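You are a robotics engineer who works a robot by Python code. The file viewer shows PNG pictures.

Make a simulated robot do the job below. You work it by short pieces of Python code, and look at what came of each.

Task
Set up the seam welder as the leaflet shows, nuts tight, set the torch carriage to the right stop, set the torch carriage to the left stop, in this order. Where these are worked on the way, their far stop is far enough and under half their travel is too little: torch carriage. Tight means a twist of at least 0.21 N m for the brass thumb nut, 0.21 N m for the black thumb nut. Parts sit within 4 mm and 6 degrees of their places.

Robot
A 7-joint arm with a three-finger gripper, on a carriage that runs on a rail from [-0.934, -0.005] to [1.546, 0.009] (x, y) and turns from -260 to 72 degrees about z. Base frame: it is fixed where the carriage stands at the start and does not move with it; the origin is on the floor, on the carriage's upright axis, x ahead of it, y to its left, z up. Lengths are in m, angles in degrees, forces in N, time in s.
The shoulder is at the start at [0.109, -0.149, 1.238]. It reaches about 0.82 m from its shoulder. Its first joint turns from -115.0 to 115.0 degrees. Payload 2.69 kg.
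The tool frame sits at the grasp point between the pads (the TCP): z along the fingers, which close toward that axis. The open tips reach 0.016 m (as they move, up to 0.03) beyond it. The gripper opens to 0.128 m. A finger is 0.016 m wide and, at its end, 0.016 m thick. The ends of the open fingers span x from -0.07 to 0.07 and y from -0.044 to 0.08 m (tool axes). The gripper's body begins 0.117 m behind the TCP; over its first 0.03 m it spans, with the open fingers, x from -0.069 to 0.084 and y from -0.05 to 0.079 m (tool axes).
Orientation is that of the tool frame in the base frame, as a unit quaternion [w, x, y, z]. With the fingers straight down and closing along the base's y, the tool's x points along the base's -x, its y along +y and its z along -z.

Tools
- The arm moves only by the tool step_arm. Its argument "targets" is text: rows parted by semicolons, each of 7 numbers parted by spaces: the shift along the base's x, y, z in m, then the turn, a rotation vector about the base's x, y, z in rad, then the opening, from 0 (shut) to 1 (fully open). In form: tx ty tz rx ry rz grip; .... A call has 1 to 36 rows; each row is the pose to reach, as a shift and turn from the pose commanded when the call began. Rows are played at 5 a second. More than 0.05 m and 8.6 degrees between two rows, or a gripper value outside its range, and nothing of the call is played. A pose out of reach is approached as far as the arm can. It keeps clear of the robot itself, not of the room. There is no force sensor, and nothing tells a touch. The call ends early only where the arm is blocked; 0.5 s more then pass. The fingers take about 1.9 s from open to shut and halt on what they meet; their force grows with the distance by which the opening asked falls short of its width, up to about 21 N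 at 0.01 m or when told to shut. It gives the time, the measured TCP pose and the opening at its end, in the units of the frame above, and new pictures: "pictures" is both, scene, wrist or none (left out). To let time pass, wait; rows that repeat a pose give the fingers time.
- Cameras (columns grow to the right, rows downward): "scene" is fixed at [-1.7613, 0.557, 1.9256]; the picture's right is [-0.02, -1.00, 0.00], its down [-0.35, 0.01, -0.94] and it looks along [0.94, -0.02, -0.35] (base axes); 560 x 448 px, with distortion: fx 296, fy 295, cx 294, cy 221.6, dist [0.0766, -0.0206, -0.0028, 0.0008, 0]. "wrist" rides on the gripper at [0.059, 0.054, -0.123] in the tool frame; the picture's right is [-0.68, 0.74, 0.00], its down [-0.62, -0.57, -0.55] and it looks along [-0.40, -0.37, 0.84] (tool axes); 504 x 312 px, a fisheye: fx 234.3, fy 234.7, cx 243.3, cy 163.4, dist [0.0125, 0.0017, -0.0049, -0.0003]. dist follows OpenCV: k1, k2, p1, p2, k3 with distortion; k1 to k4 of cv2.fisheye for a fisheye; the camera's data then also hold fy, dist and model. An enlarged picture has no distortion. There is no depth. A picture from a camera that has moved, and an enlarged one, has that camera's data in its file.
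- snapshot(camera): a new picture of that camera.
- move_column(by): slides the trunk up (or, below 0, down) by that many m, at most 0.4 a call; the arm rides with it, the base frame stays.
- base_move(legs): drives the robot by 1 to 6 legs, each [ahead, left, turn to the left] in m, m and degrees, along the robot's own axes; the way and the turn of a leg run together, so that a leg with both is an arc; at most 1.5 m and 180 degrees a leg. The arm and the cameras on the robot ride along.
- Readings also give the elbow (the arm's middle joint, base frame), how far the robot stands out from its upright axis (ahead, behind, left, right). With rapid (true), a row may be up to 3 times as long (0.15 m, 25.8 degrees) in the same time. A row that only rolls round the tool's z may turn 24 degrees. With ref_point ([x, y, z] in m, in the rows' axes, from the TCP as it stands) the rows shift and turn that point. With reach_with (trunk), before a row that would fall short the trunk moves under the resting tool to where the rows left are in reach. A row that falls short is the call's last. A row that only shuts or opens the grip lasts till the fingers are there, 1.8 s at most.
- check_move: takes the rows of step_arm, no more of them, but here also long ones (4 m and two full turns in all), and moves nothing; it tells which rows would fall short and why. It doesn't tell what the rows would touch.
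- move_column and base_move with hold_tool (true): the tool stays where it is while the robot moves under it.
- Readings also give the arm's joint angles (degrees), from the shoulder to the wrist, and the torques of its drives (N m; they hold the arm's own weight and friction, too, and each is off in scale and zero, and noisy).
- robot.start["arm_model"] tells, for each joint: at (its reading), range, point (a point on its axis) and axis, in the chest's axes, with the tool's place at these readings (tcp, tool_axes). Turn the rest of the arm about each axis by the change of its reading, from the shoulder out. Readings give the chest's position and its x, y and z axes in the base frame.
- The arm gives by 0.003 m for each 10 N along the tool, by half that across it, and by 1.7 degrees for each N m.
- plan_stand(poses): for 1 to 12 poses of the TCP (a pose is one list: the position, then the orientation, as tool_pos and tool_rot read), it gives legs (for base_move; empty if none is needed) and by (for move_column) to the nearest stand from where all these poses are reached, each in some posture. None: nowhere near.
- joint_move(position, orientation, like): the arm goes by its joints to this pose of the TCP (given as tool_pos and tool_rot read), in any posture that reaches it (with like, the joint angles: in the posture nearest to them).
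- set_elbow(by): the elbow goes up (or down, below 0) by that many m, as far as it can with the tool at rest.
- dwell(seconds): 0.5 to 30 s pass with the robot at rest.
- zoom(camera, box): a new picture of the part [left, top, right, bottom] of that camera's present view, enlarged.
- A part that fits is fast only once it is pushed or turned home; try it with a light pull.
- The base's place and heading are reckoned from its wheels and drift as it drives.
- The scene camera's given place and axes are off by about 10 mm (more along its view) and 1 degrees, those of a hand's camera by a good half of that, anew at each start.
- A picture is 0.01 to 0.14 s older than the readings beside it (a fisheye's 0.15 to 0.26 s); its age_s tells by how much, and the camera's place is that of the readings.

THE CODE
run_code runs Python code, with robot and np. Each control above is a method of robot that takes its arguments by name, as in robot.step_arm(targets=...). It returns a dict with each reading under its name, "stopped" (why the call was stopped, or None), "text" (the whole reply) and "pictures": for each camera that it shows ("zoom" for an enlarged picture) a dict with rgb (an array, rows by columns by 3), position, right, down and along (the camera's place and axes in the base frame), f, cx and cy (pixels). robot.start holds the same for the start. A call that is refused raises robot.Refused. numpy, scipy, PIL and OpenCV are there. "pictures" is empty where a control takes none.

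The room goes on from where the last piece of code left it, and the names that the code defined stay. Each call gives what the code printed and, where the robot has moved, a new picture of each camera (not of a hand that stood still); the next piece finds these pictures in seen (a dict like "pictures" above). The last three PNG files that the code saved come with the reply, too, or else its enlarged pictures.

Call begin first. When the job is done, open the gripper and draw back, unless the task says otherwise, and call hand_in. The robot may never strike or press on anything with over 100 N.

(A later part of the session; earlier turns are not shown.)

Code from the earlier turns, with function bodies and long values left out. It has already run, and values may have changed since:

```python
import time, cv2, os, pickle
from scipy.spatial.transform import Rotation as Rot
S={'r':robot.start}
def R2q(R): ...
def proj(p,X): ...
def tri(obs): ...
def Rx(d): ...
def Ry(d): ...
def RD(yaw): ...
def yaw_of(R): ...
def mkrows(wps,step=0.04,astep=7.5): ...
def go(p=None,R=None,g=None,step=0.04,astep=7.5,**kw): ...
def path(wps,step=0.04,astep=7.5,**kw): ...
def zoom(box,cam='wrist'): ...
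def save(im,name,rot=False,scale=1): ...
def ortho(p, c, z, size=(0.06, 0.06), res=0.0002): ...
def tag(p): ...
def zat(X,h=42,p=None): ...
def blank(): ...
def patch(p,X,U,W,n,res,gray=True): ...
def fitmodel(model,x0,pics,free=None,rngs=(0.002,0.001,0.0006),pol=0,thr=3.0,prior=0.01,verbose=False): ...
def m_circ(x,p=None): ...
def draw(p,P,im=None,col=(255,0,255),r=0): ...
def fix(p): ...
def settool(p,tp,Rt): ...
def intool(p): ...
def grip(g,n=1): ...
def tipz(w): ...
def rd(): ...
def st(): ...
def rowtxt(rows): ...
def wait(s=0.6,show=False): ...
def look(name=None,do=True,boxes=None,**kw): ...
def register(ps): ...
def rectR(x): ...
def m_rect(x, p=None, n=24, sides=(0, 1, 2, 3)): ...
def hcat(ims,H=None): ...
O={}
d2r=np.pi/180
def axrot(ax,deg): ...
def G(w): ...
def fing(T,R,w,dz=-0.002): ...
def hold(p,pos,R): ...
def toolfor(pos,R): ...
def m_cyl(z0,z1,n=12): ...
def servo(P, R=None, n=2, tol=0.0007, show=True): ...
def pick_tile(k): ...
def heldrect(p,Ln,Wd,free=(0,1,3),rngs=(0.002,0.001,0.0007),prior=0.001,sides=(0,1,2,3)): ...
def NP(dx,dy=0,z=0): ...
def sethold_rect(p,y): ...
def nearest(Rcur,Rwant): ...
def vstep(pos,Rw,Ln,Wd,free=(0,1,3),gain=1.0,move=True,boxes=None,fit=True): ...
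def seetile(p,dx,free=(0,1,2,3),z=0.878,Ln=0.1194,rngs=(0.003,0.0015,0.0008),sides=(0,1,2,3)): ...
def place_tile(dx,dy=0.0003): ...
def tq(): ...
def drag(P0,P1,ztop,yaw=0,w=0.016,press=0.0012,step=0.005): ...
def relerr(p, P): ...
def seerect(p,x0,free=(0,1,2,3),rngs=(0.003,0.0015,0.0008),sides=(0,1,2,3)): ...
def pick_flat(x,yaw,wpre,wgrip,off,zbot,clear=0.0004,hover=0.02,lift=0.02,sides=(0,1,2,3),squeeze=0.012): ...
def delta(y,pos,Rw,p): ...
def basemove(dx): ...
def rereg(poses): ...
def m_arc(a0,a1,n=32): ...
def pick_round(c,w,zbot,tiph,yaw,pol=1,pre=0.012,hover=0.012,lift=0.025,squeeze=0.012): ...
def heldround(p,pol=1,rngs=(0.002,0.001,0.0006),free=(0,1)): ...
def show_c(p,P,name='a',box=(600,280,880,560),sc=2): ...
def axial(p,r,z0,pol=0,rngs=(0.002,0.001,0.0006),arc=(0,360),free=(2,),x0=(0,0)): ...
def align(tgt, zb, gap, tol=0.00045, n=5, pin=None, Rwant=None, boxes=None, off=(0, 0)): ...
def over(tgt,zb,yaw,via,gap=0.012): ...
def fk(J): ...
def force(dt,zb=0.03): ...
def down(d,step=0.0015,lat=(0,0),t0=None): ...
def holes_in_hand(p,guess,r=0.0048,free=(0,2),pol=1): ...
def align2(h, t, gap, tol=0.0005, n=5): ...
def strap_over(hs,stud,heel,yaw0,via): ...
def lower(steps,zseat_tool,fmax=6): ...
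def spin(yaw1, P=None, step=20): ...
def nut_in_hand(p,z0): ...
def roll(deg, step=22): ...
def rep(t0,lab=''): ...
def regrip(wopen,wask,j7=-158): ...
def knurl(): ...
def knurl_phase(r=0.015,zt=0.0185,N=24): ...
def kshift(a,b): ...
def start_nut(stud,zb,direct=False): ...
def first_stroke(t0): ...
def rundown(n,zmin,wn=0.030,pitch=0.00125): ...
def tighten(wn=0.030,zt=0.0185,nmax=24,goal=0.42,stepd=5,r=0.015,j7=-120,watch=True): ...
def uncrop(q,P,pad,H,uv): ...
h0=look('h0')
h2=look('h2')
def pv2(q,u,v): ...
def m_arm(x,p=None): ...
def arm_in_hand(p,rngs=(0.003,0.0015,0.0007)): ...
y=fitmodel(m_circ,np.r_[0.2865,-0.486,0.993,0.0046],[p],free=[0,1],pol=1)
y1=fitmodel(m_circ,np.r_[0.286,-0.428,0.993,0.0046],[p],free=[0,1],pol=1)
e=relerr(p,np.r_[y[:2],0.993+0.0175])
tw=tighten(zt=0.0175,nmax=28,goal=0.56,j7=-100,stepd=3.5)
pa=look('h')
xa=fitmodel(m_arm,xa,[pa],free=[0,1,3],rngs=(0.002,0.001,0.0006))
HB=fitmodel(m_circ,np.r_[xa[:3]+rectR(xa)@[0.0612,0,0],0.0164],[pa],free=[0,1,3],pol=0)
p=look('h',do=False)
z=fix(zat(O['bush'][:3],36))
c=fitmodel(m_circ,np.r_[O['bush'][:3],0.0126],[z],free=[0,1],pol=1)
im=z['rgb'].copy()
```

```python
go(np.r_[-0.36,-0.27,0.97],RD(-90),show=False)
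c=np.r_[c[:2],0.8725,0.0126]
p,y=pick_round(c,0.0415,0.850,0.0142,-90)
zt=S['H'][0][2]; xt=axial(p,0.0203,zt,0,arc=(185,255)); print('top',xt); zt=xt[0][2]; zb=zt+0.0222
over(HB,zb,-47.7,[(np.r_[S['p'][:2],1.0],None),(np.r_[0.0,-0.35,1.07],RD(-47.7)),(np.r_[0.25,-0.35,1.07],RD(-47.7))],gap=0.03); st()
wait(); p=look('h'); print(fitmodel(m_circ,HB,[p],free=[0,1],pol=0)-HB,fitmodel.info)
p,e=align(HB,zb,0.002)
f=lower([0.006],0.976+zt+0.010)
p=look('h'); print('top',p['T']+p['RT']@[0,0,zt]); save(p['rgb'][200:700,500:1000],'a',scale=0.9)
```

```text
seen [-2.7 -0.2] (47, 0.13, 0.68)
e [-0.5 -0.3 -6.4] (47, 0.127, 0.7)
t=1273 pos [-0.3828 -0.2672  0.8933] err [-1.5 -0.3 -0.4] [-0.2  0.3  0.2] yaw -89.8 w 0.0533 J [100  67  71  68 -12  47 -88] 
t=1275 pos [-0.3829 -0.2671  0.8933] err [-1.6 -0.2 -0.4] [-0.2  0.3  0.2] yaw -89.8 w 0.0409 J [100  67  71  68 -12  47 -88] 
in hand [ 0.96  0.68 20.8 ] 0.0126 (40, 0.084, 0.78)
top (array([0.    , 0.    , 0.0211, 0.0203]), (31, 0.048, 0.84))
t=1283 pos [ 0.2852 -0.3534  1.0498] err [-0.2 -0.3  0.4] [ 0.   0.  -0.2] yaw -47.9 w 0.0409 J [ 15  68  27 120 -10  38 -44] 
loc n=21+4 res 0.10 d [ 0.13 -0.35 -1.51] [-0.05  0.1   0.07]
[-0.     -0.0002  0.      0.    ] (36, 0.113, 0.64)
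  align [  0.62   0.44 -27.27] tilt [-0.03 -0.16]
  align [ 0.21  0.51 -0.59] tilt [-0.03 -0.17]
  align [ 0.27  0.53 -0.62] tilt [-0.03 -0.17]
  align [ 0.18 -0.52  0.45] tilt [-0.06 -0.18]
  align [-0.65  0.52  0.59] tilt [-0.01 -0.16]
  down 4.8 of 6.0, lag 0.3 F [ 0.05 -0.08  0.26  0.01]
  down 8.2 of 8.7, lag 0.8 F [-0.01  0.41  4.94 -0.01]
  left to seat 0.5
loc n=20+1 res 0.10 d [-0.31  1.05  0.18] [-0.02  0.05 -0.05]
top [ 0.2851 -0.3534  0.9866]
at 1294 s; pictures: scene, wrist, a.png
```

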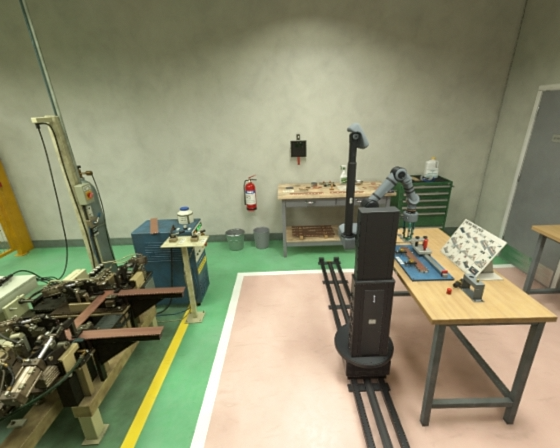

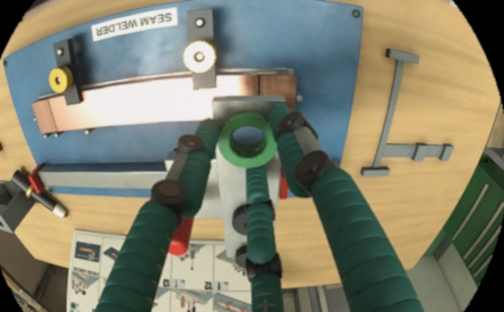

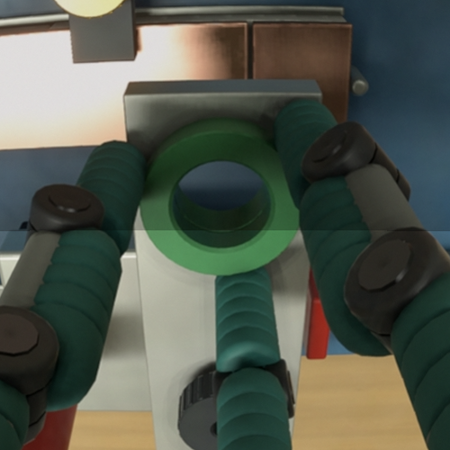

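```python
go(S['p']+[0,0,0.0007],show=False); grip(G(0.043),2); grip(G(0.052)); go(S['p']+[0,0,0.06],step=0.012,show=False); grip(G(0.1)); wait(); p=look('h')
BU=fitmodel(m_circ,np.r_[HB[:2],0.9865,0.0203],[p],free=[0,1,2],pol=0); print('bush',BU,fitmodel.info)
path([(np.r_[0.0,-0.37,1.08],RD(-60),1.0)],show=False)
basemove(-0.15)
ps=rereg([((0.0,-0.37,1.07),RD(-30)),((-0.10,-0.42,1.05),RD(-10)),((-0.13,-0.50,1.03),Rx(15)@RD(-47.7))])
k0=ps[-1]; k1=ps[-2]
go((-0.10,-0.47,1.02),RD(-100),show=False); wait(); k2=look('k2')
KK=[k0,k1,k2,h0,h2]
def m_rev(segs):
    # x: point on the axis (collar), azimuth, elevation; segs: (s0,s1,r)
    def m(x,p):
        u=np.array([np.cos(x[3])*np.cos(x[4]),np.sin(x[3])*np.cos(x[4]),np.sin(x[4])]); P=[];N=[]
        d=x[:3]-p['position']; d=d-u*(d@u); D=np.linalg.norm(d); d/=D; t=np.cross(u,d)
        for j,(s0,s1,r) in enumerate(segs):
            r=x[5+j] if len(x)>5+j else r; a=np.arcsin(np.clip(r/D,-0.99,0.99)); n=max(4,int(abs(s1-s0)/0.002))
            for sg in(1,-1):
                nn=sg*t*np.cos(a)-d*np.sin(a); P.append(x[:3]+nn*r+np.linspace(s0,s1,n)[:,None]*u); N.append(np.tile(nn,(n,1)))
        P=np.vstack(P); return P,np.vstack(N),np.tile(u,(len(P),1))
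    return m
def axis_of(x): return np.array([np.cos(x[3])*np.cos(x[4]),np.sin(x[3])*np.cos(x[4]),np.sin(x[4])])
A_,B_=O['tback'][:3],O['ttip'][:3]; u=(B_-A_)/np.linalg.norm(B_-A_); print(np.linalg.norm(B_-A_))
segs=[(-0.048,-0.008,0.015),(0.010,0.058,0.012)]
x=np.r_[A_+u*0.054,np.arctan2(u[1],u[0]),np.arcsin(u[2]),0.015,0.012]
x=fitmodel(m_rev(segs),x,KK,rngs=(0.004,0.002,0.001,0.0006),prior=0.002); print(x,np.degrees(x[3:5]),fitmodel.info); TX=x
u=axis_of(x); ims=[]
for q in (k0,k1):
    d=x[:3]-q['position']; d-=u*(d@u); t=np.cross(u,d); t/=np.linalg.norm(t)
    im=patch(q,x[:3]+u*0.02,u,t,(900,280),0.0002,False).copy()
    for s_ in range(-60,110,10): uu=int((s_/1000-0.02)/0.0002+449.5); cv2.line(im,(uu,0),(uu,14),(255,0,255),1); cv2.putText(im,str(s_),(uu-10,26),0,0.4,(255,0,255),1)
    ims.append(im)
save(np.vstack(ims),'a',scale=1.3)
```

```text
loc n=28+3 res 0.12 d [-0.56 -0.26 -0.86] [-0.07 -0.05  0.02]
bush [ 0.285  -0.3522  0.9897  0.0203] (46, 0.06, 0.89)
[-0.1174, -0.0023, 0.6] None
loc n=30+5 res 0.09 d [ 0.1   0.02 -0.02] [ 0.01  0.03 -0.08]
loc n=20+4 res 0.09 d [ 1.62  0.04 -0.31] [-0.05 -0.07  0.04]
loc n=12+3 res 0.09 d [ 0.56  1.11 -0.04] [-0.02  0.13 -0.08]
register rot [-0.0233  0.0307 -0.0196] b [ 1.2716  0.219  -0.1224] sd [0.6424 0.4858 0.1314]
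cmd offset [0.1586 1.1789 0.7776] [-0.0322 -0.1105  0.112 ]
loc n=9+0 res 0.11 d [-0.65 -0.9   0.37] [-0.07  0.06 -0.16]
0.14589238879520913
[-0.1708 -0.4925  0.8711 -0.8814 -0.0879  0.0144  0.0114] [-50.5022  -5.035 ] (243, 0.092, 0.72)
at 1313 s; pictures: scene, wrist, a.png
```

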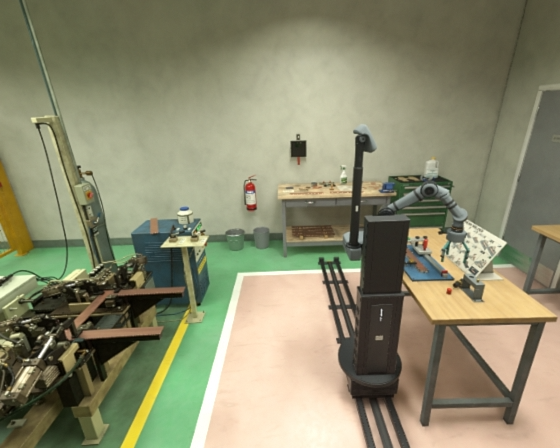

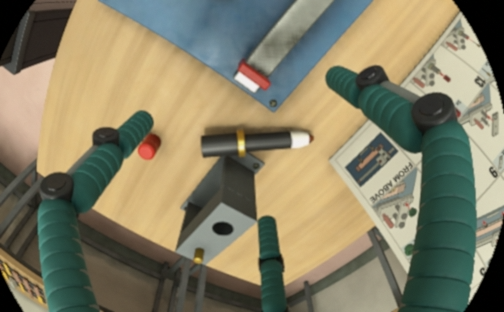

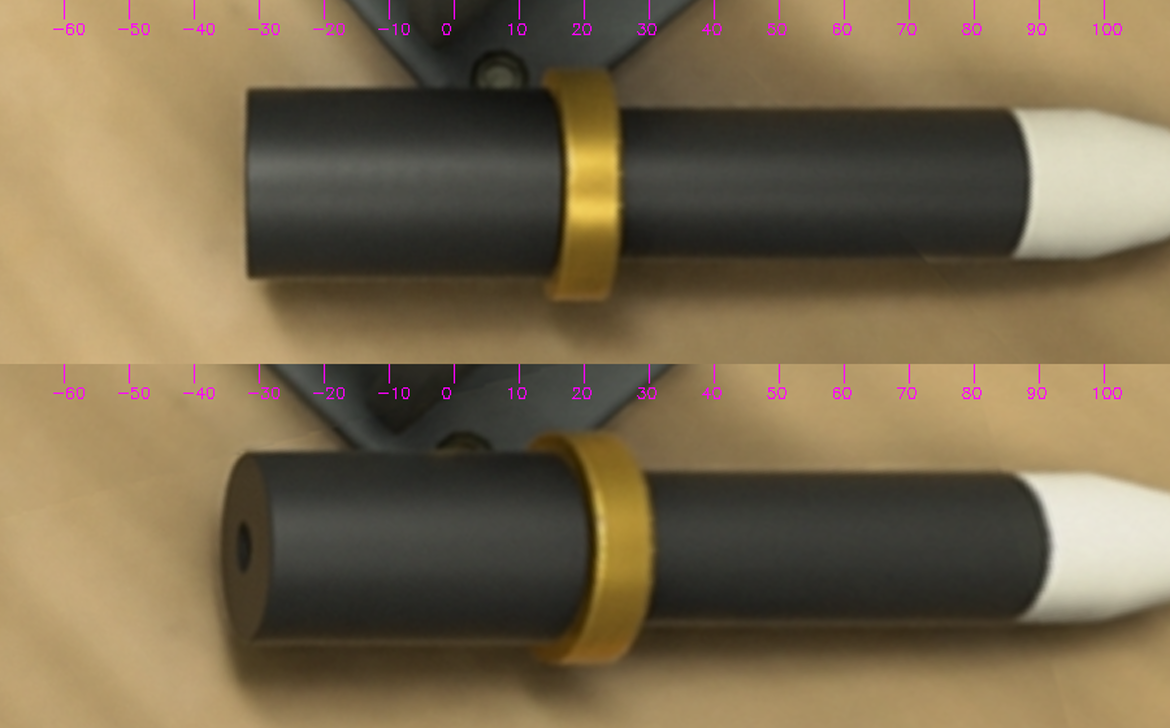

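```python
def m_torch(x,p):
    u=axis_of(x); P,N,T=m_rev([(-0.052,-0.011,0.0145),(-0.0065,-0.0015,0.018),(0.006,0.072,0.0115)])(x[:5],p)
    d=p['position']-x[:3]; d=d-u*(d@u); d/=np.linalg.norm(d); t=np.cross(u,d); Ps=[P];Ns=[N];Ts=[T]
    th=np.linspace(-1.1,1.1,12); C=np.cos(th)[:,None]*d+np.sin(th)[:,None]*t; Tt=-np.sin(th)[:,None]*d+np.cos(th)[:,None]*t
    for s,r,sg in((-0.055,0.0143,-1),(-0.008,0.018,-1),(0.0,0.018,1),(0.062,0.0115,1)):
        Ps.append(x[:3]+u*s+C*r); Ns.append(np.tile(u*sg,(12,1))); Ts.append(Tt)
    return np.vstack(Ps),np.vstack(Ns),np.vstack(Ts)
x=TX[:5].copy(); x[:3]+=axis_of(TX)*0.023
x=fitmodel(m_torch,x,KK,rngs=(0.002,0.001,0.0006),prior=0.003); print(x,np.degrees(x[3:]),fitmodel.info); TX=x; u=axis_of(x)
Xt,e=tri([pv2(h0,654,772),pv2(h2,1369-720,770)]); print('tip s',(Xt-x[:3])@u)
uh=u*[1,1,0]; uh/=np.linalg.norm(uh); n=np.array([uh[1],-uh[0],0])
yawT=np.degrees(x[3])+3.4; RgT=RD(yawT)
Cc=x[:3]-u*0.016-n*0.0225; PgT=Cc-RgT[:,1]*0.029; PgT[2]=0.859+tipz(0.042); print(n,PgT,yawT)
im=ortho(k0,(-0.16,-0.51),0.87,(0.17,0.17),0.0003)
def o2(P): return np.stack([(P[:,0]+0.16)/0.0003+283,-(P[:,1]+0.51)/0.0003+283],1)
for w,col in((0.042,(255,255,0)),(0.054,(0,255,255))):
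    for a in o2(fing(PgT,RgT,w)): cv2.circle(im,(int(a[0]),int(a[1])),1,col,-1)
for a in o2(m_rect(O['stand'],n=60)[0]): cv2.circle(im,(int(a[0]),int(a[1])),1,(255,0,0),-1)
save(im,'a')
def RH(az,pitch=0):
    h=np.array([np.cos(az*d2r)*np.cos(pitch*d2r),np.sin(az*d2r)*np.cos(pitch*d2r),-np.sin(pitch*d2r)]); xx=np.array([0,0,1.])-h*h[2]; xx/=np.linalg.norm(xx); return np.stack([xx,np.cross(h,xx),h],1)
for az in (0,-30,-60,-90):
    R=RH(az,5); ps_=[list(np.array([0.285,-0.353,z])-R[:,2]*0.018)+R2q(R) for z in(1.13,1.02)]
    print(az,robot.plan_stand(poses=[[float(v) for v in q] for q in ps_])['text'][:200].replace('\n',' | '))
```

```text
[-0.1568 -0.5097  0.8686 -0.8818 -0.0915] [-50.5252  -5.2436] (711, 0.162, 0.55)
tip s 0.09222648742783646
[-0.7719 -0.6357  0.    ] [-0.1708 -0.5029  0.8887] -47.12520775573904
0 legs: [] | by: 0.0
-30 legs: [] | by: 0.1
-60 legs: [] | by: 0.1
-90 legs: [] | by: 0.0
at 1313 s; pictures: scene, wrist, a.png
```

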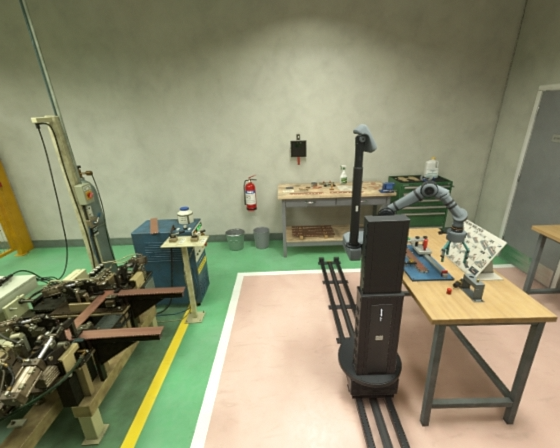

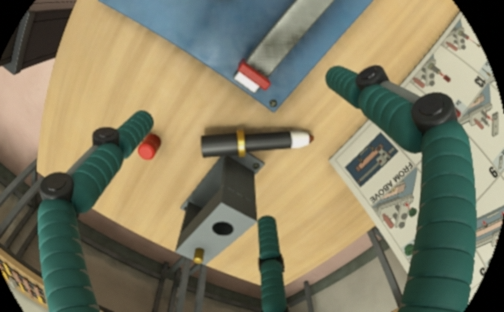

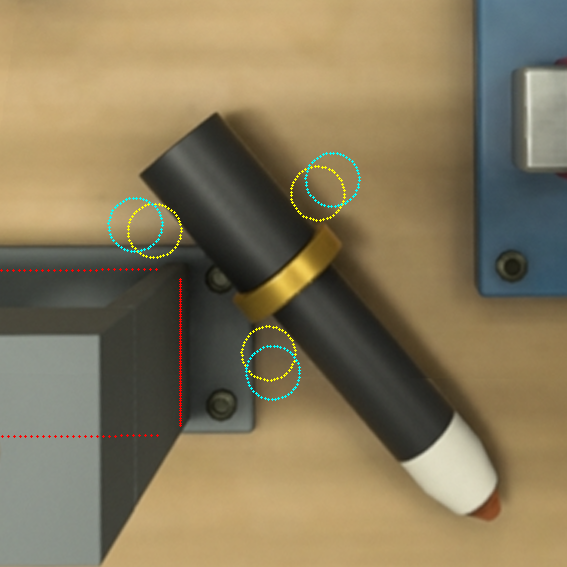

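```python
go((-0.12,-0.42,1.12),RD(-47),show=False); st()
for az in (15,0,-20,-40,-60,-90):
    R=RH(az,5)
    print(az,np.degrees(Rot.from_matrix(R@S['R'].T).magnitude()).round(0),end=': ')
    r=robot.check_move(targets=rowtxt(mkrows([((0.05,-0.40,1.18),None),((0.24,-0.37,1.18),R),(np.array([0.285,-0.353,1.13])-R[:,2]*0.018,R),(np.array([0.285,-0.353,1.02])-R[:,2]*0.018,R)],0.06,12)[:36])); print(r['text'][:420].replace('\n',' | '))
```

```text
t=1315 pos [-0.1164 -0.4224  1.1188] err [ 3.6 -2.4 -1.2] [ 0.   0.1 -0. ] yaw -47.0 w 0.128 J [ 46  74  24 104 -17  61 -88] 
15 135.0: every row is in reach
0 146.0: every row is in reach
-20 160.0: every row is in reach
-40 175.0: every row is in reach
-60 170.0: would fall short: row 19 (row 19: the arm would meet the robot's body; short by 0.005 m and 5.0 degrees; another posture of the arm reaches the last pose; with reach_with the robot looks for a place from which the rows are in reach)
-90 149.0: every row is in reach
at 1315 s; pictures: scene, wrist
```

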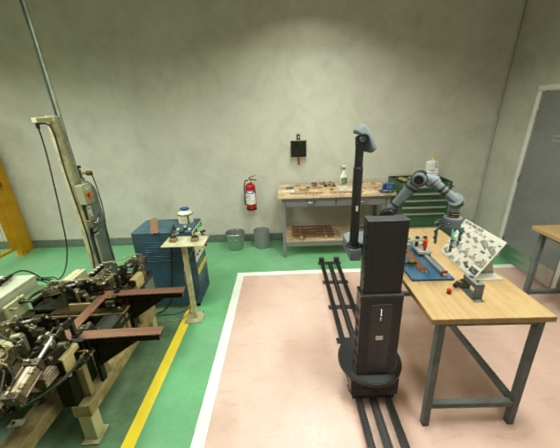

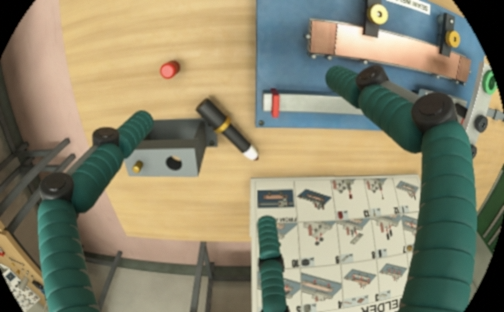

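```python
grip(G(0.042)); R=RH(-90,5); Pb=np.array([0.285,-0.353,0])-R[:,2]*0.018-R[:,1]*0.0065
path([((0.05,-0.40,1.18),None),((0.24,-0.37,1.18),R),(Pb+[0,0,1.13],R)],step=0.03,astep=6,show=False); wait(show=True); print(S['r']['elbow'])
go(Pb+[0,0,1.07],step=0.015,show=False); wait(show=True); print(S['r']['elbow']); p=look('h')
x=fitmodel(m_circ,np.r_[HB[:2],0.9865,0.0203],[p,],free=[0,1],pol=0); print(x,fitmodel.info)
save(draw(p,m_circ(x)[0]),'a',scale=0.7)
```

```text
t=1325 pos [ 0.2937 -0.336   1.1307] err [ 2.2 -0.9 -0.9] [ 0.   0.  -0.4] yaw 89.8 w 0.0419 J [ -55   91   57  117 -154   98  -35] 
[0.2436, -0.021, 1.3831]
t=1327 pos [ 0.2946 -0.3374  1.0713] err [ 3.1 -2.3 -0.3] [-0.   0.1 -0.3] yaw 90.5 w 0.0419 J [ -53   89   68  111 -157  102  -32] 
[0.2661, -0.0332, 1.3286]
loc n=29+2 res 0.16 d [-1.86  1.05 -0.46] [ 0.02 -0.03 -0.02]
[ 0.2853 -0.3524  0.9865  0.0203] (18, 0.276, 0.5)
at 1327 s; pictures: scene, wrist, a.png
```

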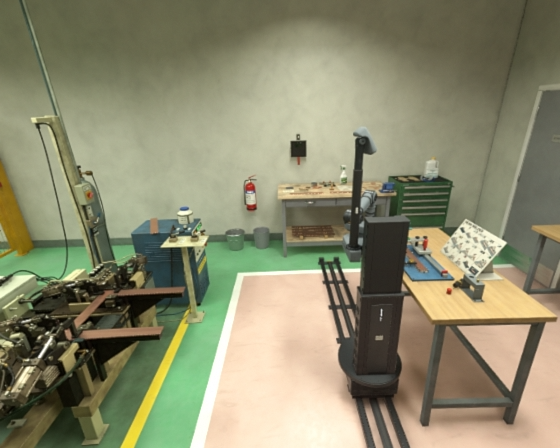

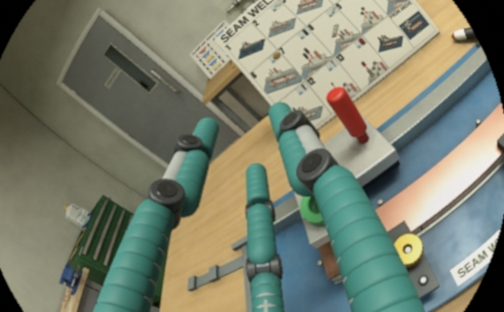

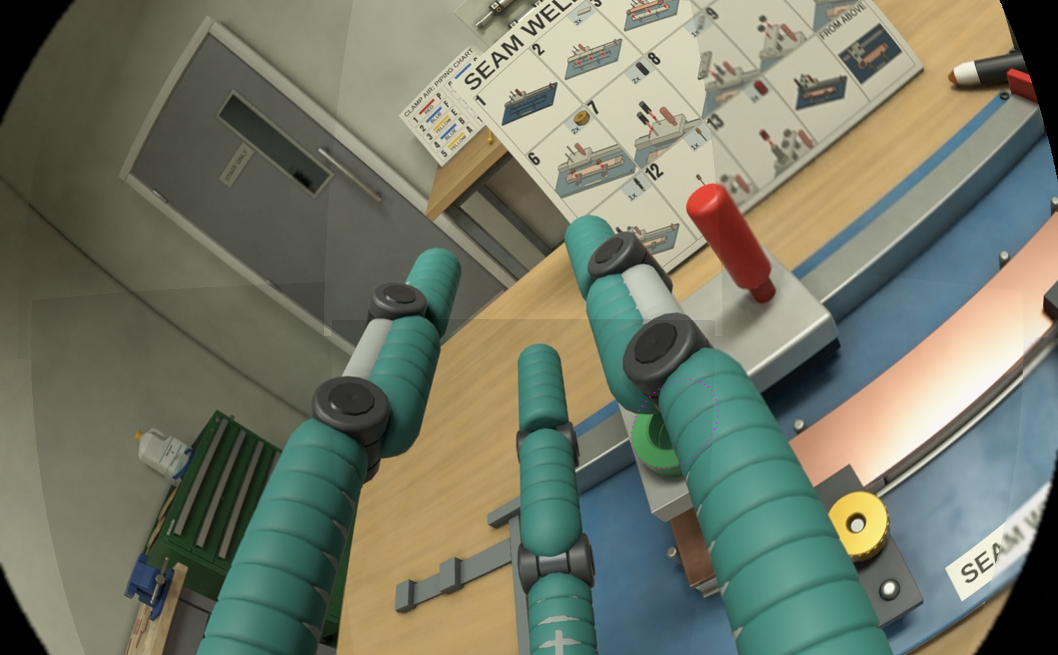

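```python
path([(Pb+[0,0,1.13],R),((0.24,-0.37,1.18),R),((0.05,-0.40,1.18),RD(-47))],step=0.03,astep=6,show=False)
path([(np.r_[PgT[:2],1.05],RgT,G(0.053)),(np.r_[PgT[:2],1.0],RgT)],show=False); grip(G(0.053)); wait(show=True); t0=tq()
def torch_target(p):
    x=fitmodel(m_torch,TX,[p],free=[0,1,3],rngs=(0.002,0.001,0.0006)); print('torch d',np.round((x-TX)[:2]*1000,1),np.degrees(x[3]-TX[3]).round(2),fitmodel.info)
    return PgT+np.r_[(x-TX)[:2],0]
p=look('h'); Pq=torch_target(p)
go(S['p']+relerr(p,np.r_[Pq[:2],0.925]),step=0.008,show=False); wait(show=True); print(force(tq()-t0))
p=look('h'); Pq=torch_target(p); e=relerr(p,Pq); print(e*1000); t0=tq()
go(S['p']+e*[0.8,0.8,0]+[0,0,-0.004],show=False); go(S['p']+[0,0,e[2]+0.004],step=0.004,show=False); wait(show=True); print(force(tq()-t0))
p=look('h'); Pq=torch_target(p); print(relerr(p,Pq)*1000)
save(draw(p,m_torch(TX,p)[0])[150:750,400:1150],'a')
```

```text
t=1337 pos [-0.1696 -0.5053  1.0021] err [ 1.2 -2.5  2.1] [ 0.3  0.1 -0.2] yaw -47.3 w 0.0533 J [ 41  80  55  70 -18  66 -90] 
loc n=19+1 res 0.11 d [-0.56  0.21 -0.71] [-0.08 -0.01 -0.  ]
torch d [-0.  -0.1] 0.06 (122, 0.077, 0.75)
t=1340 pos [-0.1701 -0.5028  0.9235] err [ 1.3 -2.1 -0.1] [ 0.3  0.1 -0.2] yaw -47.3 w 0.0533 J [ 40  81  64  69 -15  55 -87] 
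[-0.25 -0.15 -0.62  0.  ]
loc n=11+0 res 0.07 d [-0.06  0.35  0.83] [-0.04 -0.    0.05]
torch d [-0.1 -0. ] -0.04 (118, 0.099, 0.73)
[ -0.7548  -0.4256 -35.637 ]
t=1343 pos [-0.1711 -0.5017  0.8887] err [ 0.9 -0.7  0.7] [ 0.3  0.1 -0.2] yaw -47.3 w 0.0533 J [ 40  81  69  67 -14  50 -86] 
[ 0.1  -0.15  0.28 -0.03]
loc n=7+0 res 0.06 d [ 0.29 -0.4   0.33] [-0.02  0.04  0.02]
torch d [ 0.3 -0.6] -0.93 (21, 0.303, 0.48)
[ 0.323  -1.3456 -0.3369]
at 1343 s; pictures: scene, wrist, a.png
```

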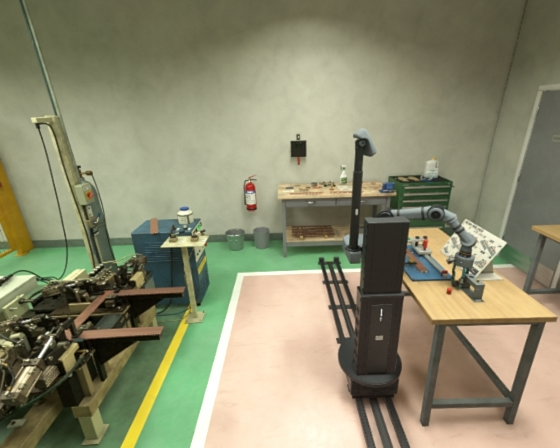

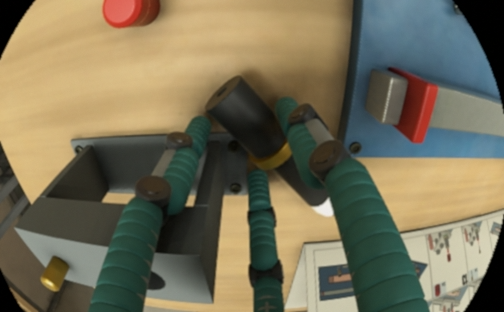

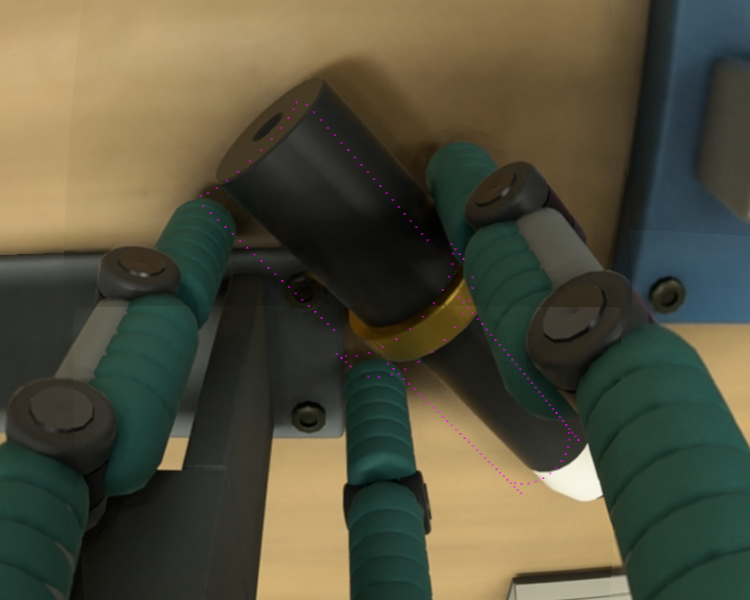

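```python
x=TX.copy(); x[:3]-=n*0.005
x=fitmodel(m_torch,x,[p],free=[0,1,3],rngs=(0.004,0.002,0.001,0.0006),thr=1.5); print(x,np.degrees(x[3:]),fitmodel.info,'along',(x-TX)[:3]@uh*1000,'across',(x-TX)[:3]@n*1000)
u2=axis_of(x); n2=np.array([u2[1],-u2[0],0]); n2/=np.linalg.norm(n2)
R2=RD(np.degrees(x[3])+3.4); P2=x[:3]-u2*0.016-n2*0.0225-R2[:,1]*0.029; P2[2]=PgT[2]; print(relerr(p,P2)*1000,yaw_of(R2))
save(draw(p,m_torch(x,p)[0])[150:750,400:1150],'a',scale=0.8)
```

```text
[-0.1518 -0.5057  0.8686 -0.8715 -0.0915] [-49.9337  -5.2436] (102, 0.091, 0.75) along 0.03442509932782562 across -6.403273526365154
[ 4.9171  3.149  -0.3369] -46.53368038787205
at 1343 s; pictures: a.png
```

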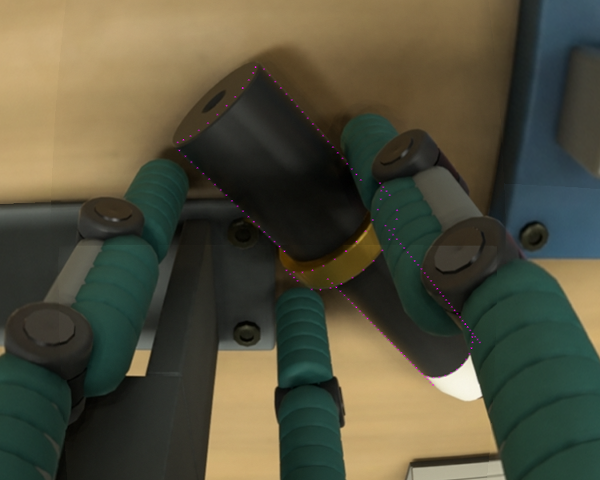

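```python
e=relerr(p,P2); go(S['p']+np.r_[e[:2]*0.7,0],step=0.002,show=False)
for w in (0.048,0.044): grip(G(w),2)
grip(G(0.028),3); wait(show=True); print(force(tq()-t0))
go(S['p']+[0.003,0.004,0.02],step=0.004,show=False); wait(show=True); p=look('h',do=False)
def torch_in_hand(p,x0=None,free=(0,1,2,3,4),rngs=(0.003,0.0015,0.0007),prior=0.002):
    q=intool(p); x0=S['TH'] if x0 is None else x0
    x=fitmodel(m_torch,x0,[q],free=list(free),rngs=rngs,thr=1.5,prior=prior); S['TH']=x; u=axis_of(x)
    print('torch in hand',np.round(x[:3]*1000,2),np.round(np.degrees(x[3:]),2),'tip',np.round((x[:3]+u*0.093)*1000,1),fitmodel.info); return x
x0=np.r_[-0.016,0.0056,0.0201,np.radians(183.4),np.radians(5.2)]
x=torch_in_hand(p,x0)
save(draw(intool(p),m_torch(x,intool(p))[0])[150:750,400:1150],'a')
```

```text
t=1348 pos [-0.165  -0.4996  0.8877] err [ 3.6 -0.8 -0.3] [ 0.3  0.1 -0. ] yaw -47.2 w 0.0421 J [ 39  81  69  68 -13  50 -86] 
[ 0.64  0.3   0.43 -0.02]
t=1350 pos [-0.1639 -0.4963  0.9077] err [ 1.7 -1.5 -0.3] [ 0.3  0.2 -0.2] yaw -47.3 w 0.0421 J [ 38  83  66  70 -14  51 -86] 
torch in hand [-15.96   5.45  21.37] [183.47   4.58] tip [-108.5   -0.2   28.8] (102, 0.096, 0.72)
at 1350 s; pictures: scene, wrist, a.png
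```

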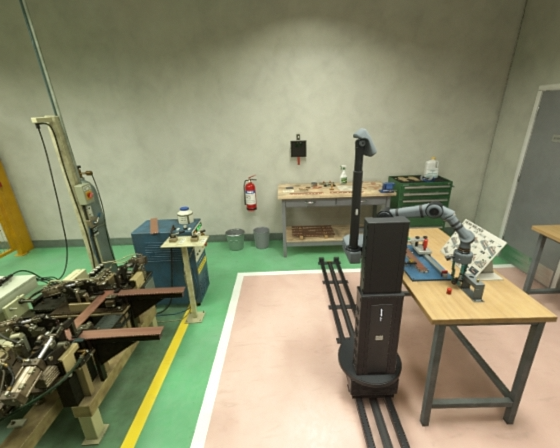

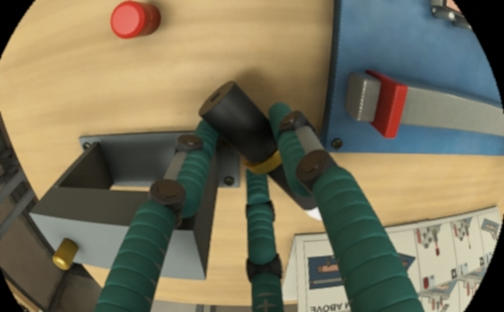

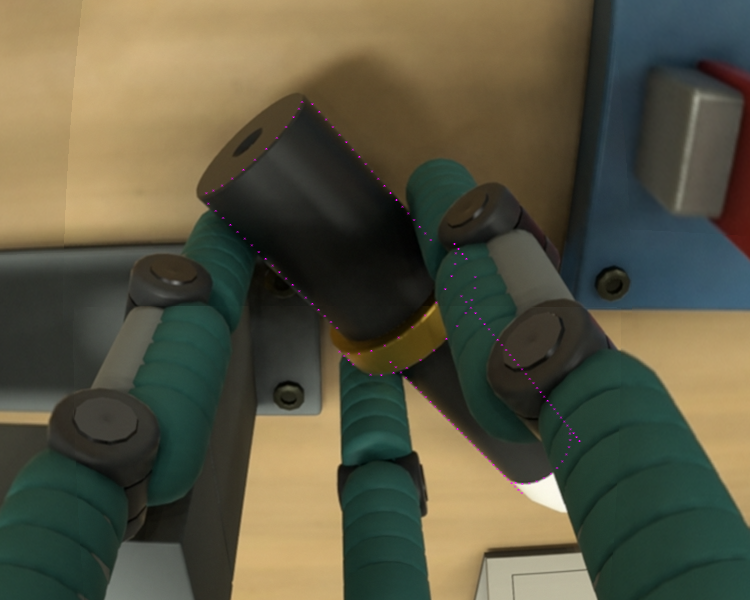

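```python
def upright_tool(x,az=-90):
    u=axis_of(x); R=RH(az,5); v=R@u; ax=np.cross(v,[0,0,-1.]); return Rot.from_rotvec(ax/np.linalg.norm(ax)*np.arccos(-v[2])).as_matrix()@R
BU=np.array([0.2852,-0.3532,0.9866]); TIP=0.093
Ru=upright_tool(x); Ptip=lambda x,R,z:np.r_[BU[:2],z]-R@(x[:3]+axis_of(x)*TIP)
print(Ptip(x,Ru,1.02))
path([(S['p']+[0.012,0.015,0.05],None,None,0.01),(np.r_[-0.13,-0.45,1.06],None),((0.05,-0.40,1.18),None),((0.24,-0.37,1.19),Ru),(Ptip(x,Ru,1.03),Ru)],step=0.025,astep=5,show=False); wait(show=True)
p=look('h'); x=torch_in_hand(p,prior=0.001)
def torch_state(p,x):
    u=p['RT']@axis_of(x); c=p['T']+p['RT']@x[:3]; tip=c+u*TIP; atb=c+u*(BU[2]-c[2])/u[2]
    print('  tip-bush',np.round((tip-BU)*1000,1),'axis at bush',np.round((atb-BU)[:2]*1000,1),'collar above %.1f'%((c[2]-BU[2])*1000),'lean',np.round(np.degrees(u[:2]),2)); return c,u,tip
torch_state(p,x)
im=draw(intool(p),m_torch(x,intool(p))[0]); draw(p,m_circ(np.r_[BU,0.0203])[0],im,(255,255,0))
save(im[200:900,500:1250],'a')
```

```text
[ 0.2917 -0.3332  1.1303]
t=1362 pos [ 0.2956 -0.3342  1.1405] err [ 3.8 -1.   0.2] [ 0.2  0.2 -0. ] yaw 127.1 w 0.042 J [ -44   78   50  127 -155  100  -37] 
loc n=38+2 res 0.23 d [-2.74  0.88 -1.37] [0.06 0.02 0.05]
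torch in hand [-16.79   4.96  22.59] [183.63   4.77] tip [-109.3   -0.9   30.3] (97, 0.143, 0.6)
  tip-bush [ 1.6 -1.1 41.2] axis at bush [ 1.6 -1.1] collar above 134.2 lean [0.03 0.05]
at 1362 s; pictures: scene, wrist, a.png
```

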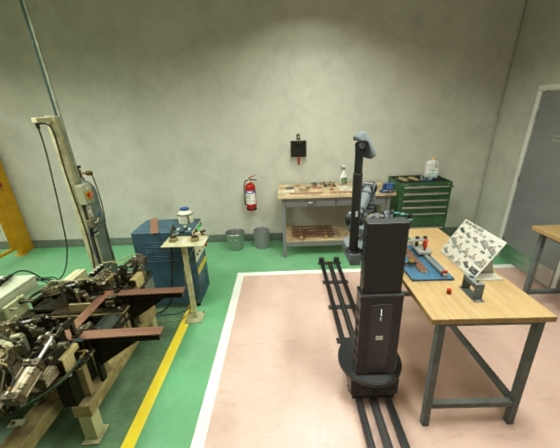

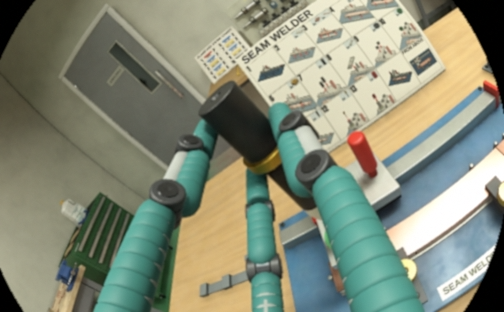

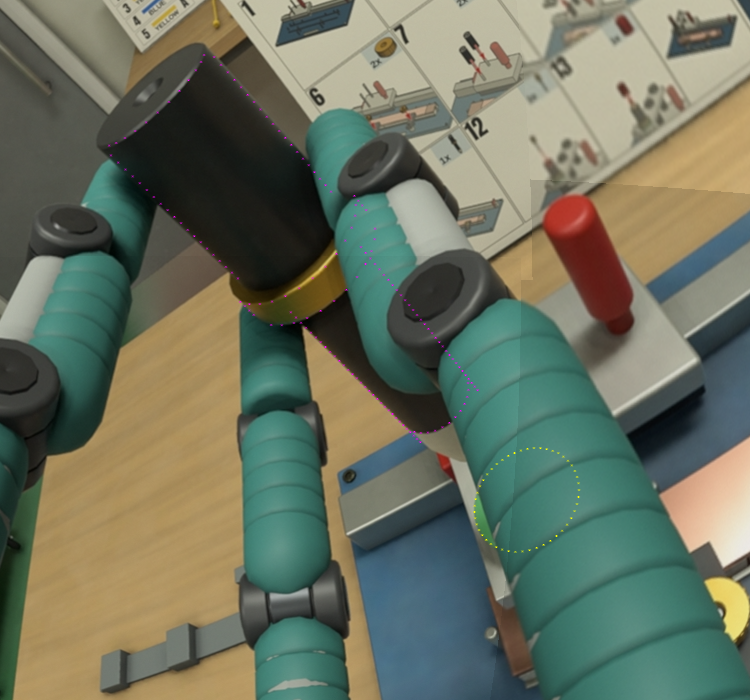

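```python
x0=x.copy(); x0[1]=0.0057; x0[2]=0.0203; x0[0]=-0.0158; x0[3]=np.radians(183.4)
x=torch_in_hand(p,x0,free=(0,2,4),prior=0.002)
for zgap in (0.012,0.004,0.004):
    c,u,tip=torch_state(p,x)
    dR=np.eye(3) if np.hypot(*u[:2])<0.006 else Rot.from_rotvec(np.cross(u,[0,0,-1.])).as_matrix(); arm=tip-p['T']
    go(S['p']+(BU+[0,0,zgap]-tip)*[0.85,0.85,1]+arm-dR@arm,dR@S['R'],step=0.006,show=False); wait(); p=look('h',verbose=False)
torch_state(p,x); t0=tq()
def force_at(dt,off):
    a,c,tp,Rt=fk(S['r']['joint angles']); Jv=np.cross(a,tp+off-c); w=1/np.array([0.2,0.15,0.25,0.15,0.06,0.06,0.04])
    return np.round(np.linalg.lstsq(Jv*w[:,None],-np.array(dt)*w,rcond=None)[0],2)
for d in (0.012,0.008,0.008,0.010):
    go(S['p']+[0,0,-d],step=0.002,show=False); wait(); f=force_at(tq()-t0,np.array([0,-0.02,BU[2]-rd()[0][2]])); print('down',d,f,np.round((rd()[0]-S['p'])*1000,1))
    if f[2]>4: break
    if np.hypot(*f[:2])>1.5: go(S['p']+np.r_[f[:2],0]*0.0003,show=False)
p=look('h',verbose=False); x1=torch_in_hand(p,x,free=(0,2,4)); torch_state(p,x1)
im=draw(intool(p),m_torch(x1,intool(p))[0]); draw(p,m_circ(np.r_[BU,0.0203])[0],im,(255,255,0))
save(im[200:900,500:1250],'a',scale=0.8)
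```

```text
torch in hand [-15.14   5.7   20.15] [183.4    5.13] tip [-107.6    0.2   28.5] (112, 0.089, 0.58)
  tip-bush [ 0.6  0.6 43.1] axis at bush [0.4 0.4] collar above 136.1 lean [-0.2  -0.31]
  tip-bush [ 0.3 -1.  13.2] axis at bush [ 0.3 -1.1] collar above 106.2 lean [ 0.16 -0.25]
  tip-bush [-0.2 -0.4  4. ] axis at bush [-0.2 -0.4] collar above 97.0 lean [ 0.16 -0.23]
  tip-bush [-0.3 -0.4  4. ] axis at bush [-0.3 -0.4] collar above 97.0 lean [ 0.16 -0.24]
down 0.012 [ 0.14 -0.42 -0.25] [ 1.  -1.2 -0.4]
down 0.008 [ 0.25 -0.81 -0.49] [0.9 0.  0.8]
down 0.008 [ 0.26 -0.85 -0.49] [ 1.3 -1.   0.7]
down 0.01 [ 0.48 -1.22 -0.53] [ 2.8 -1.2  0.6]
torch in hand [-15.09   5.7   20.17] [183.4    5.25] tip [-107.5    0.2   28.7] (109, 0.193, 0.52)
  tip-bush [ -0.3   0.3 -34.4] axis at bush [-0.4  0.5] collar above 58.6 lean [ 0.17 -0.36]
at 1375 s; pictures: scene, wrist, a.png
```

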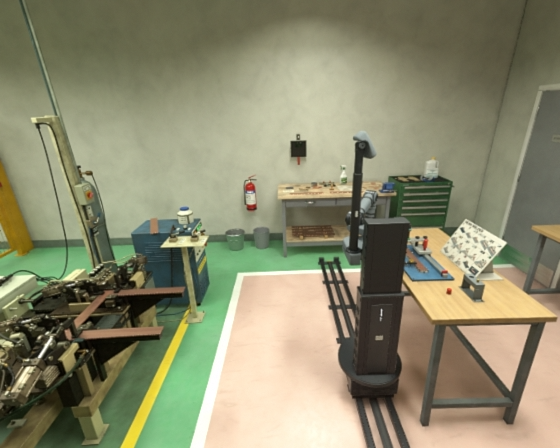

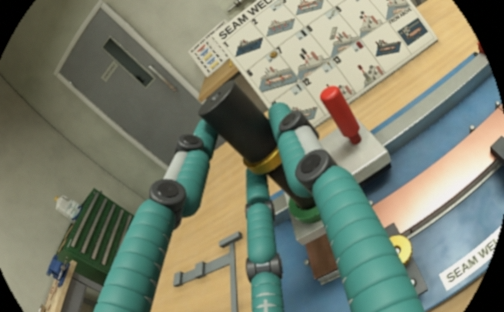

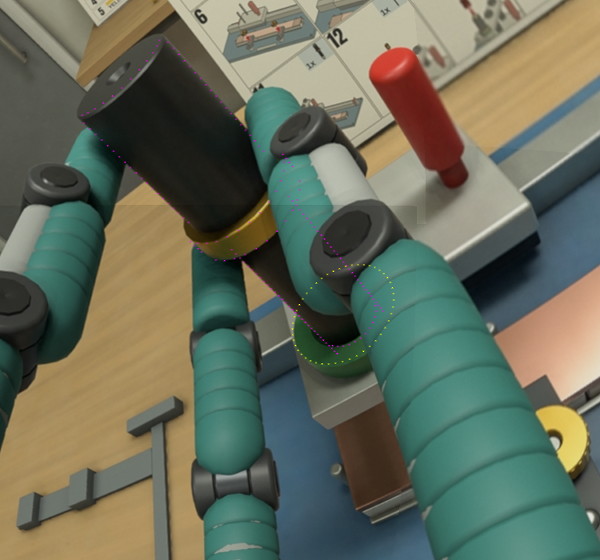

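```python
for d in (0.012,0.012,0.006,0.0035):
    go(S['p']+[0,0,-d],step=0.002,show=False); wait(); f=force_at(tq()-t0,np.array([0,-0.02,BU[2]-rd()[0][2]])); print('down',d,f)
    if f[2]>3: break
p=look('h',verbose=False); c,u,tip=torch_state(p,x); ims=[p['rgb'][250:800,550:1100]]
assert 0.020<c[2]-BU[2]<0.028
P0=S['p'].copy(); side=-S['R'][:,1]*[1,1,0]; lift=max(0,0.0245-(c[2]-BU[2]))
for w in (0.038,0.043,0.0465,0.050,0.0535):
    dr=max(0,(w-0.042)/2); go(P0+side*dr*0.85+[0,0,lift],None,G(w),show=False); grip(G(w),2); wait(0.5); print(w,S['r']['gripper_width'],force_at(tq()-t0,np.array([0,-0.02,-0.03])))
p=look('h',verbose=False); ims.append(p['rgb'][250:800,550:1100])
save(np.hstack(ims),'a',scale=0.9)
```

```text
down 0.012 [ 0.56 -1.62 -0.56]
down 0.012 [ 0.77 -1.83 -0.52]
down 0.006 [ 0.84 -1.79 -0.56]
down 0.0035 [ 0.85 -1.59 -0.47]
  tip-bush [ -0.3   1.2 -67.8] axis at bush [-0.5  1.5] collar above 25.2 lean [ 0.15 -0.29]
0.038 0.042 [ 0.89 -1.75 -0.47]
0.043 0.0465 [ 3.83 -2.4   1.82]
0.0465 0.0478 [ 1.62 -1.83  3.19]
0.05 0.0496 [ 0.47 -1.84  2.6 ]
0.0535 0.0537 [ 0.64 -1.65  2.43]
at 1391 s; pictures: scene, wrist, a.png
```

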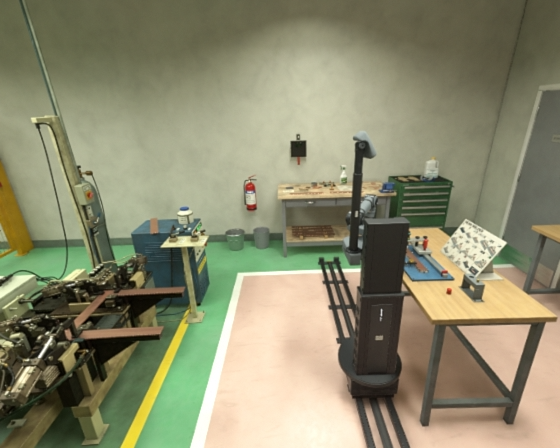

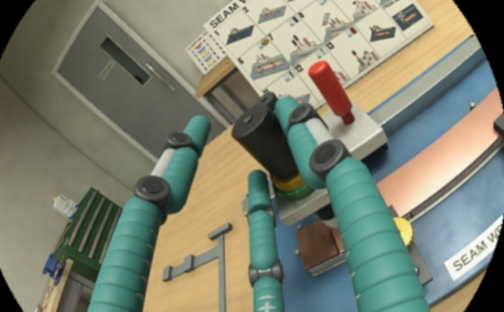

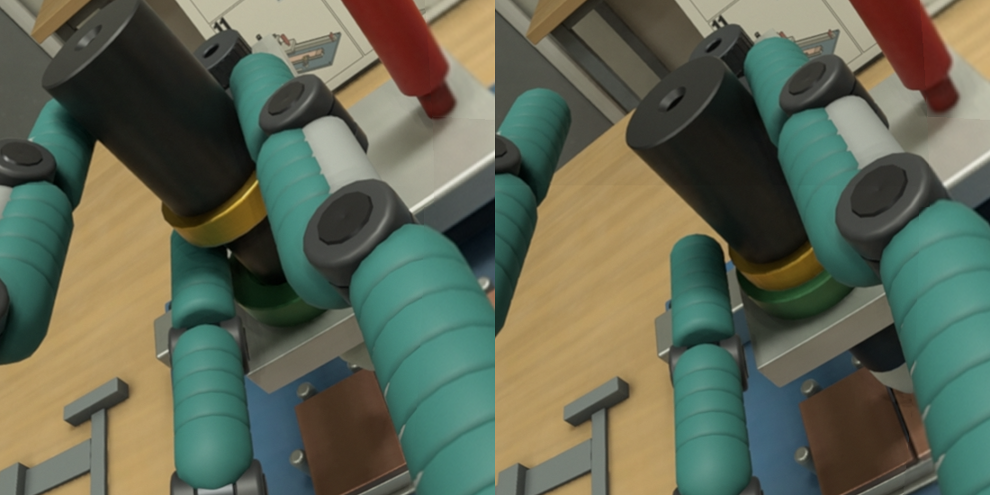

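```python
go(S['p']+[0,0,0.002],show=False); go(S['p']+[0,0.04,0.003],step=0.008,show=False)
path([(S['p']+[0,0,0.14],None),((0.24,-0.35,1.2),R),((0.08,-0.38,1.19),RD(-47))],step=0.03,astep=6,show=False); st()
go((0.28,-0.37,1.13),RD(-47.7),G(0.1),show=False); wait(show=True); pa=look('h')
go((0.285,-0.353,1.11),RD(-130),show=False); wait(); pb=look('h')
go((0.27,-0.353,1.11),RD(20),show=False); wait(); pc=look('h')
TT=fitmodel(m_circ,np.r_[BU[:2],1.0416,0.003],[pa,pb,pc],pol=1,rngs=(0.003,0.0015,0.0007),thr=1.5); print('hole',TT,fitmodel.info)
TO=fitmodel(m_circ,np.r_[TT[:3],0.0143],[pa,pb,pc],rngs=(0.0015,0.0007),thr=2); print('rim',TO,fitmodel.info)
print('body',fitmodel(m_cyl(1.0,1.035),np.r_[TT[:3],0.0145],[pa,pb,pc],free=[0,1,3],rngs=(0.0015,0.0007)),fitmodel.info)
z=fix(zat(TT[:3],34)); settool(z,pc['T'],pc['RT']); save(draw(z,np.vstack([m_circ(TT)[0],m_circ(TO)[0]])),'a')
```

```text
t=1400 pos [ 0.0825 -0.3809  1.1928] err [ 2.5 -0.9  2.8] [ 0.4 -0.  -0. ] yaw -47.0 w 0.0537 J [ 12  81  17  88 -27  91 -72] 
t=1403 pos [ 0.2814 -0.3707  1.1316] err [ 1.4 -0.7  1.6] [ 0.1 -0.2 -0.1] yaw -47.8 w 0.1002 J [  2  63  31  78 -24  84 -40] 
loc n=31+4 res 0.10 d [-1.36 -0.4  -0.37] [-0.13 -0.04  0.01]
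loc n=25+4 res 0.11 d [-1.65 -1.03 -0.31] [-0.03  0.11 -0.06]
loc n=23+1 res 0.08 d [-2.16 -0.34 -1.34] [0.02 0.1  0.01]
hole [ 0.2841 -0.3518  1.0413  0.0042] (144, 0.015, 1.0)
rim [ 0.2842 -0.3518  1.0406  0.0149] (140, 0.053, 0.76)
body [ 0.2841 -0.3518  1.0413  0.0148] (66, 0.052, 0.86)
at 1411 s; pictures: scene, wrist, a.png
```

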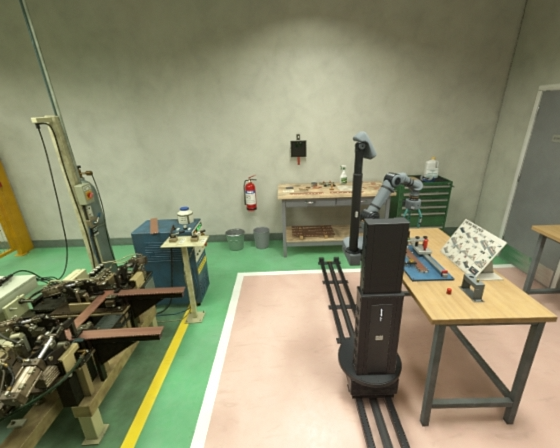

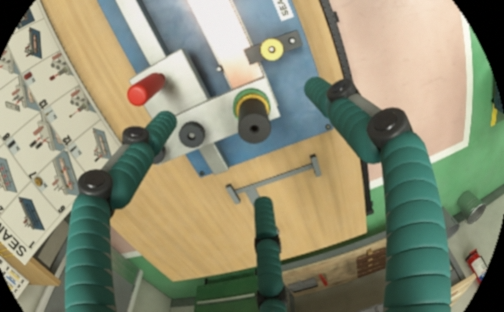

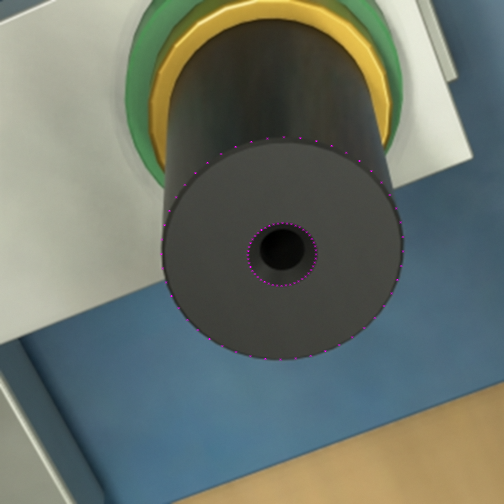

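```python
go((0.20,-0.36,1.13),RD(-47.7),G(0.03),show=False)
path([((-0.1,-0.45,1.10),None),(np.r_[O['el'][:2],1.05],RD(-47.7))],show=False); st()
c=O['el'].copy()
p,y=pick_round(c,0.013,0.955,0.002,-47.7,pol=-1,pre=0.012,lift=0.012,squeeze=0.013)
t0=tq(); go(S['p']+[0,0,0.06],step=0.004,show=False); wait(show=True); print(force(tq()-t0))
go(S['p']+[0,0.09,0.01],show=False); wait()
z=intool(tag(zoom([200,70,290,160]))); im=z['rgb'].copy()
for zz in np.arange(0.03,0.1001,0.01):
    a=proj(z,np.array([0,0,zz])); cv2.circle(im,(int(a[0]),int(a[1])),1,(255,0,255),-1); cv2.putText(im,'%d'%round(zz*1000),(int(a[0])+30,int(a[1])+3),0,0.35,(255,0,255),1)
save(im,'a',scale=1.5)
```

```text
t=1417 pos [-0.2798 -0.5305  1.0492] err [ 2.9  0.4 -0.8] [ 0.5 -0.1  0. ] yaw -47.7 w 0.03 J [  66   61   55   54  -25   86 -104] 
seen [ 0.3 -0. ] (30, 0.149, 0.57)
e [  0.3  -0.7 -18.1] (32, 0.085, 0.66)
t=1423 pos [-0.2829 -0.5309  0.9843] err [ 2.2 -0.1  2. ] [ 0.2 -0.1  0.1] yaw -47.6 w 0.0246 J [  63   65   62   54  -21   75 -101] 
t=1425 pos [-0.2828 -0.5308  0.9825] err [ 2.3 -0.   0.2] [-0.  -0.1  0.2] yaw -47.5 w 0.0129 J [  63   66   62   54  -21   75 -101] 
in hand [ 0.53 -0.98 10.03] 0.0048 (19, 0.082, 0.74)
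t=1431 pos [-0.2841 -0.5305  1.0548] err [1.  0.3 0.5] [ 0.  -0.   0.2] yaw -47.5 w 0.0129 J [  67   61   54   55  -25   85 -104] 
[0.05 0.11 0.57 0.  ]
at 1432 s; pictures: scene, wrist, a.png
```

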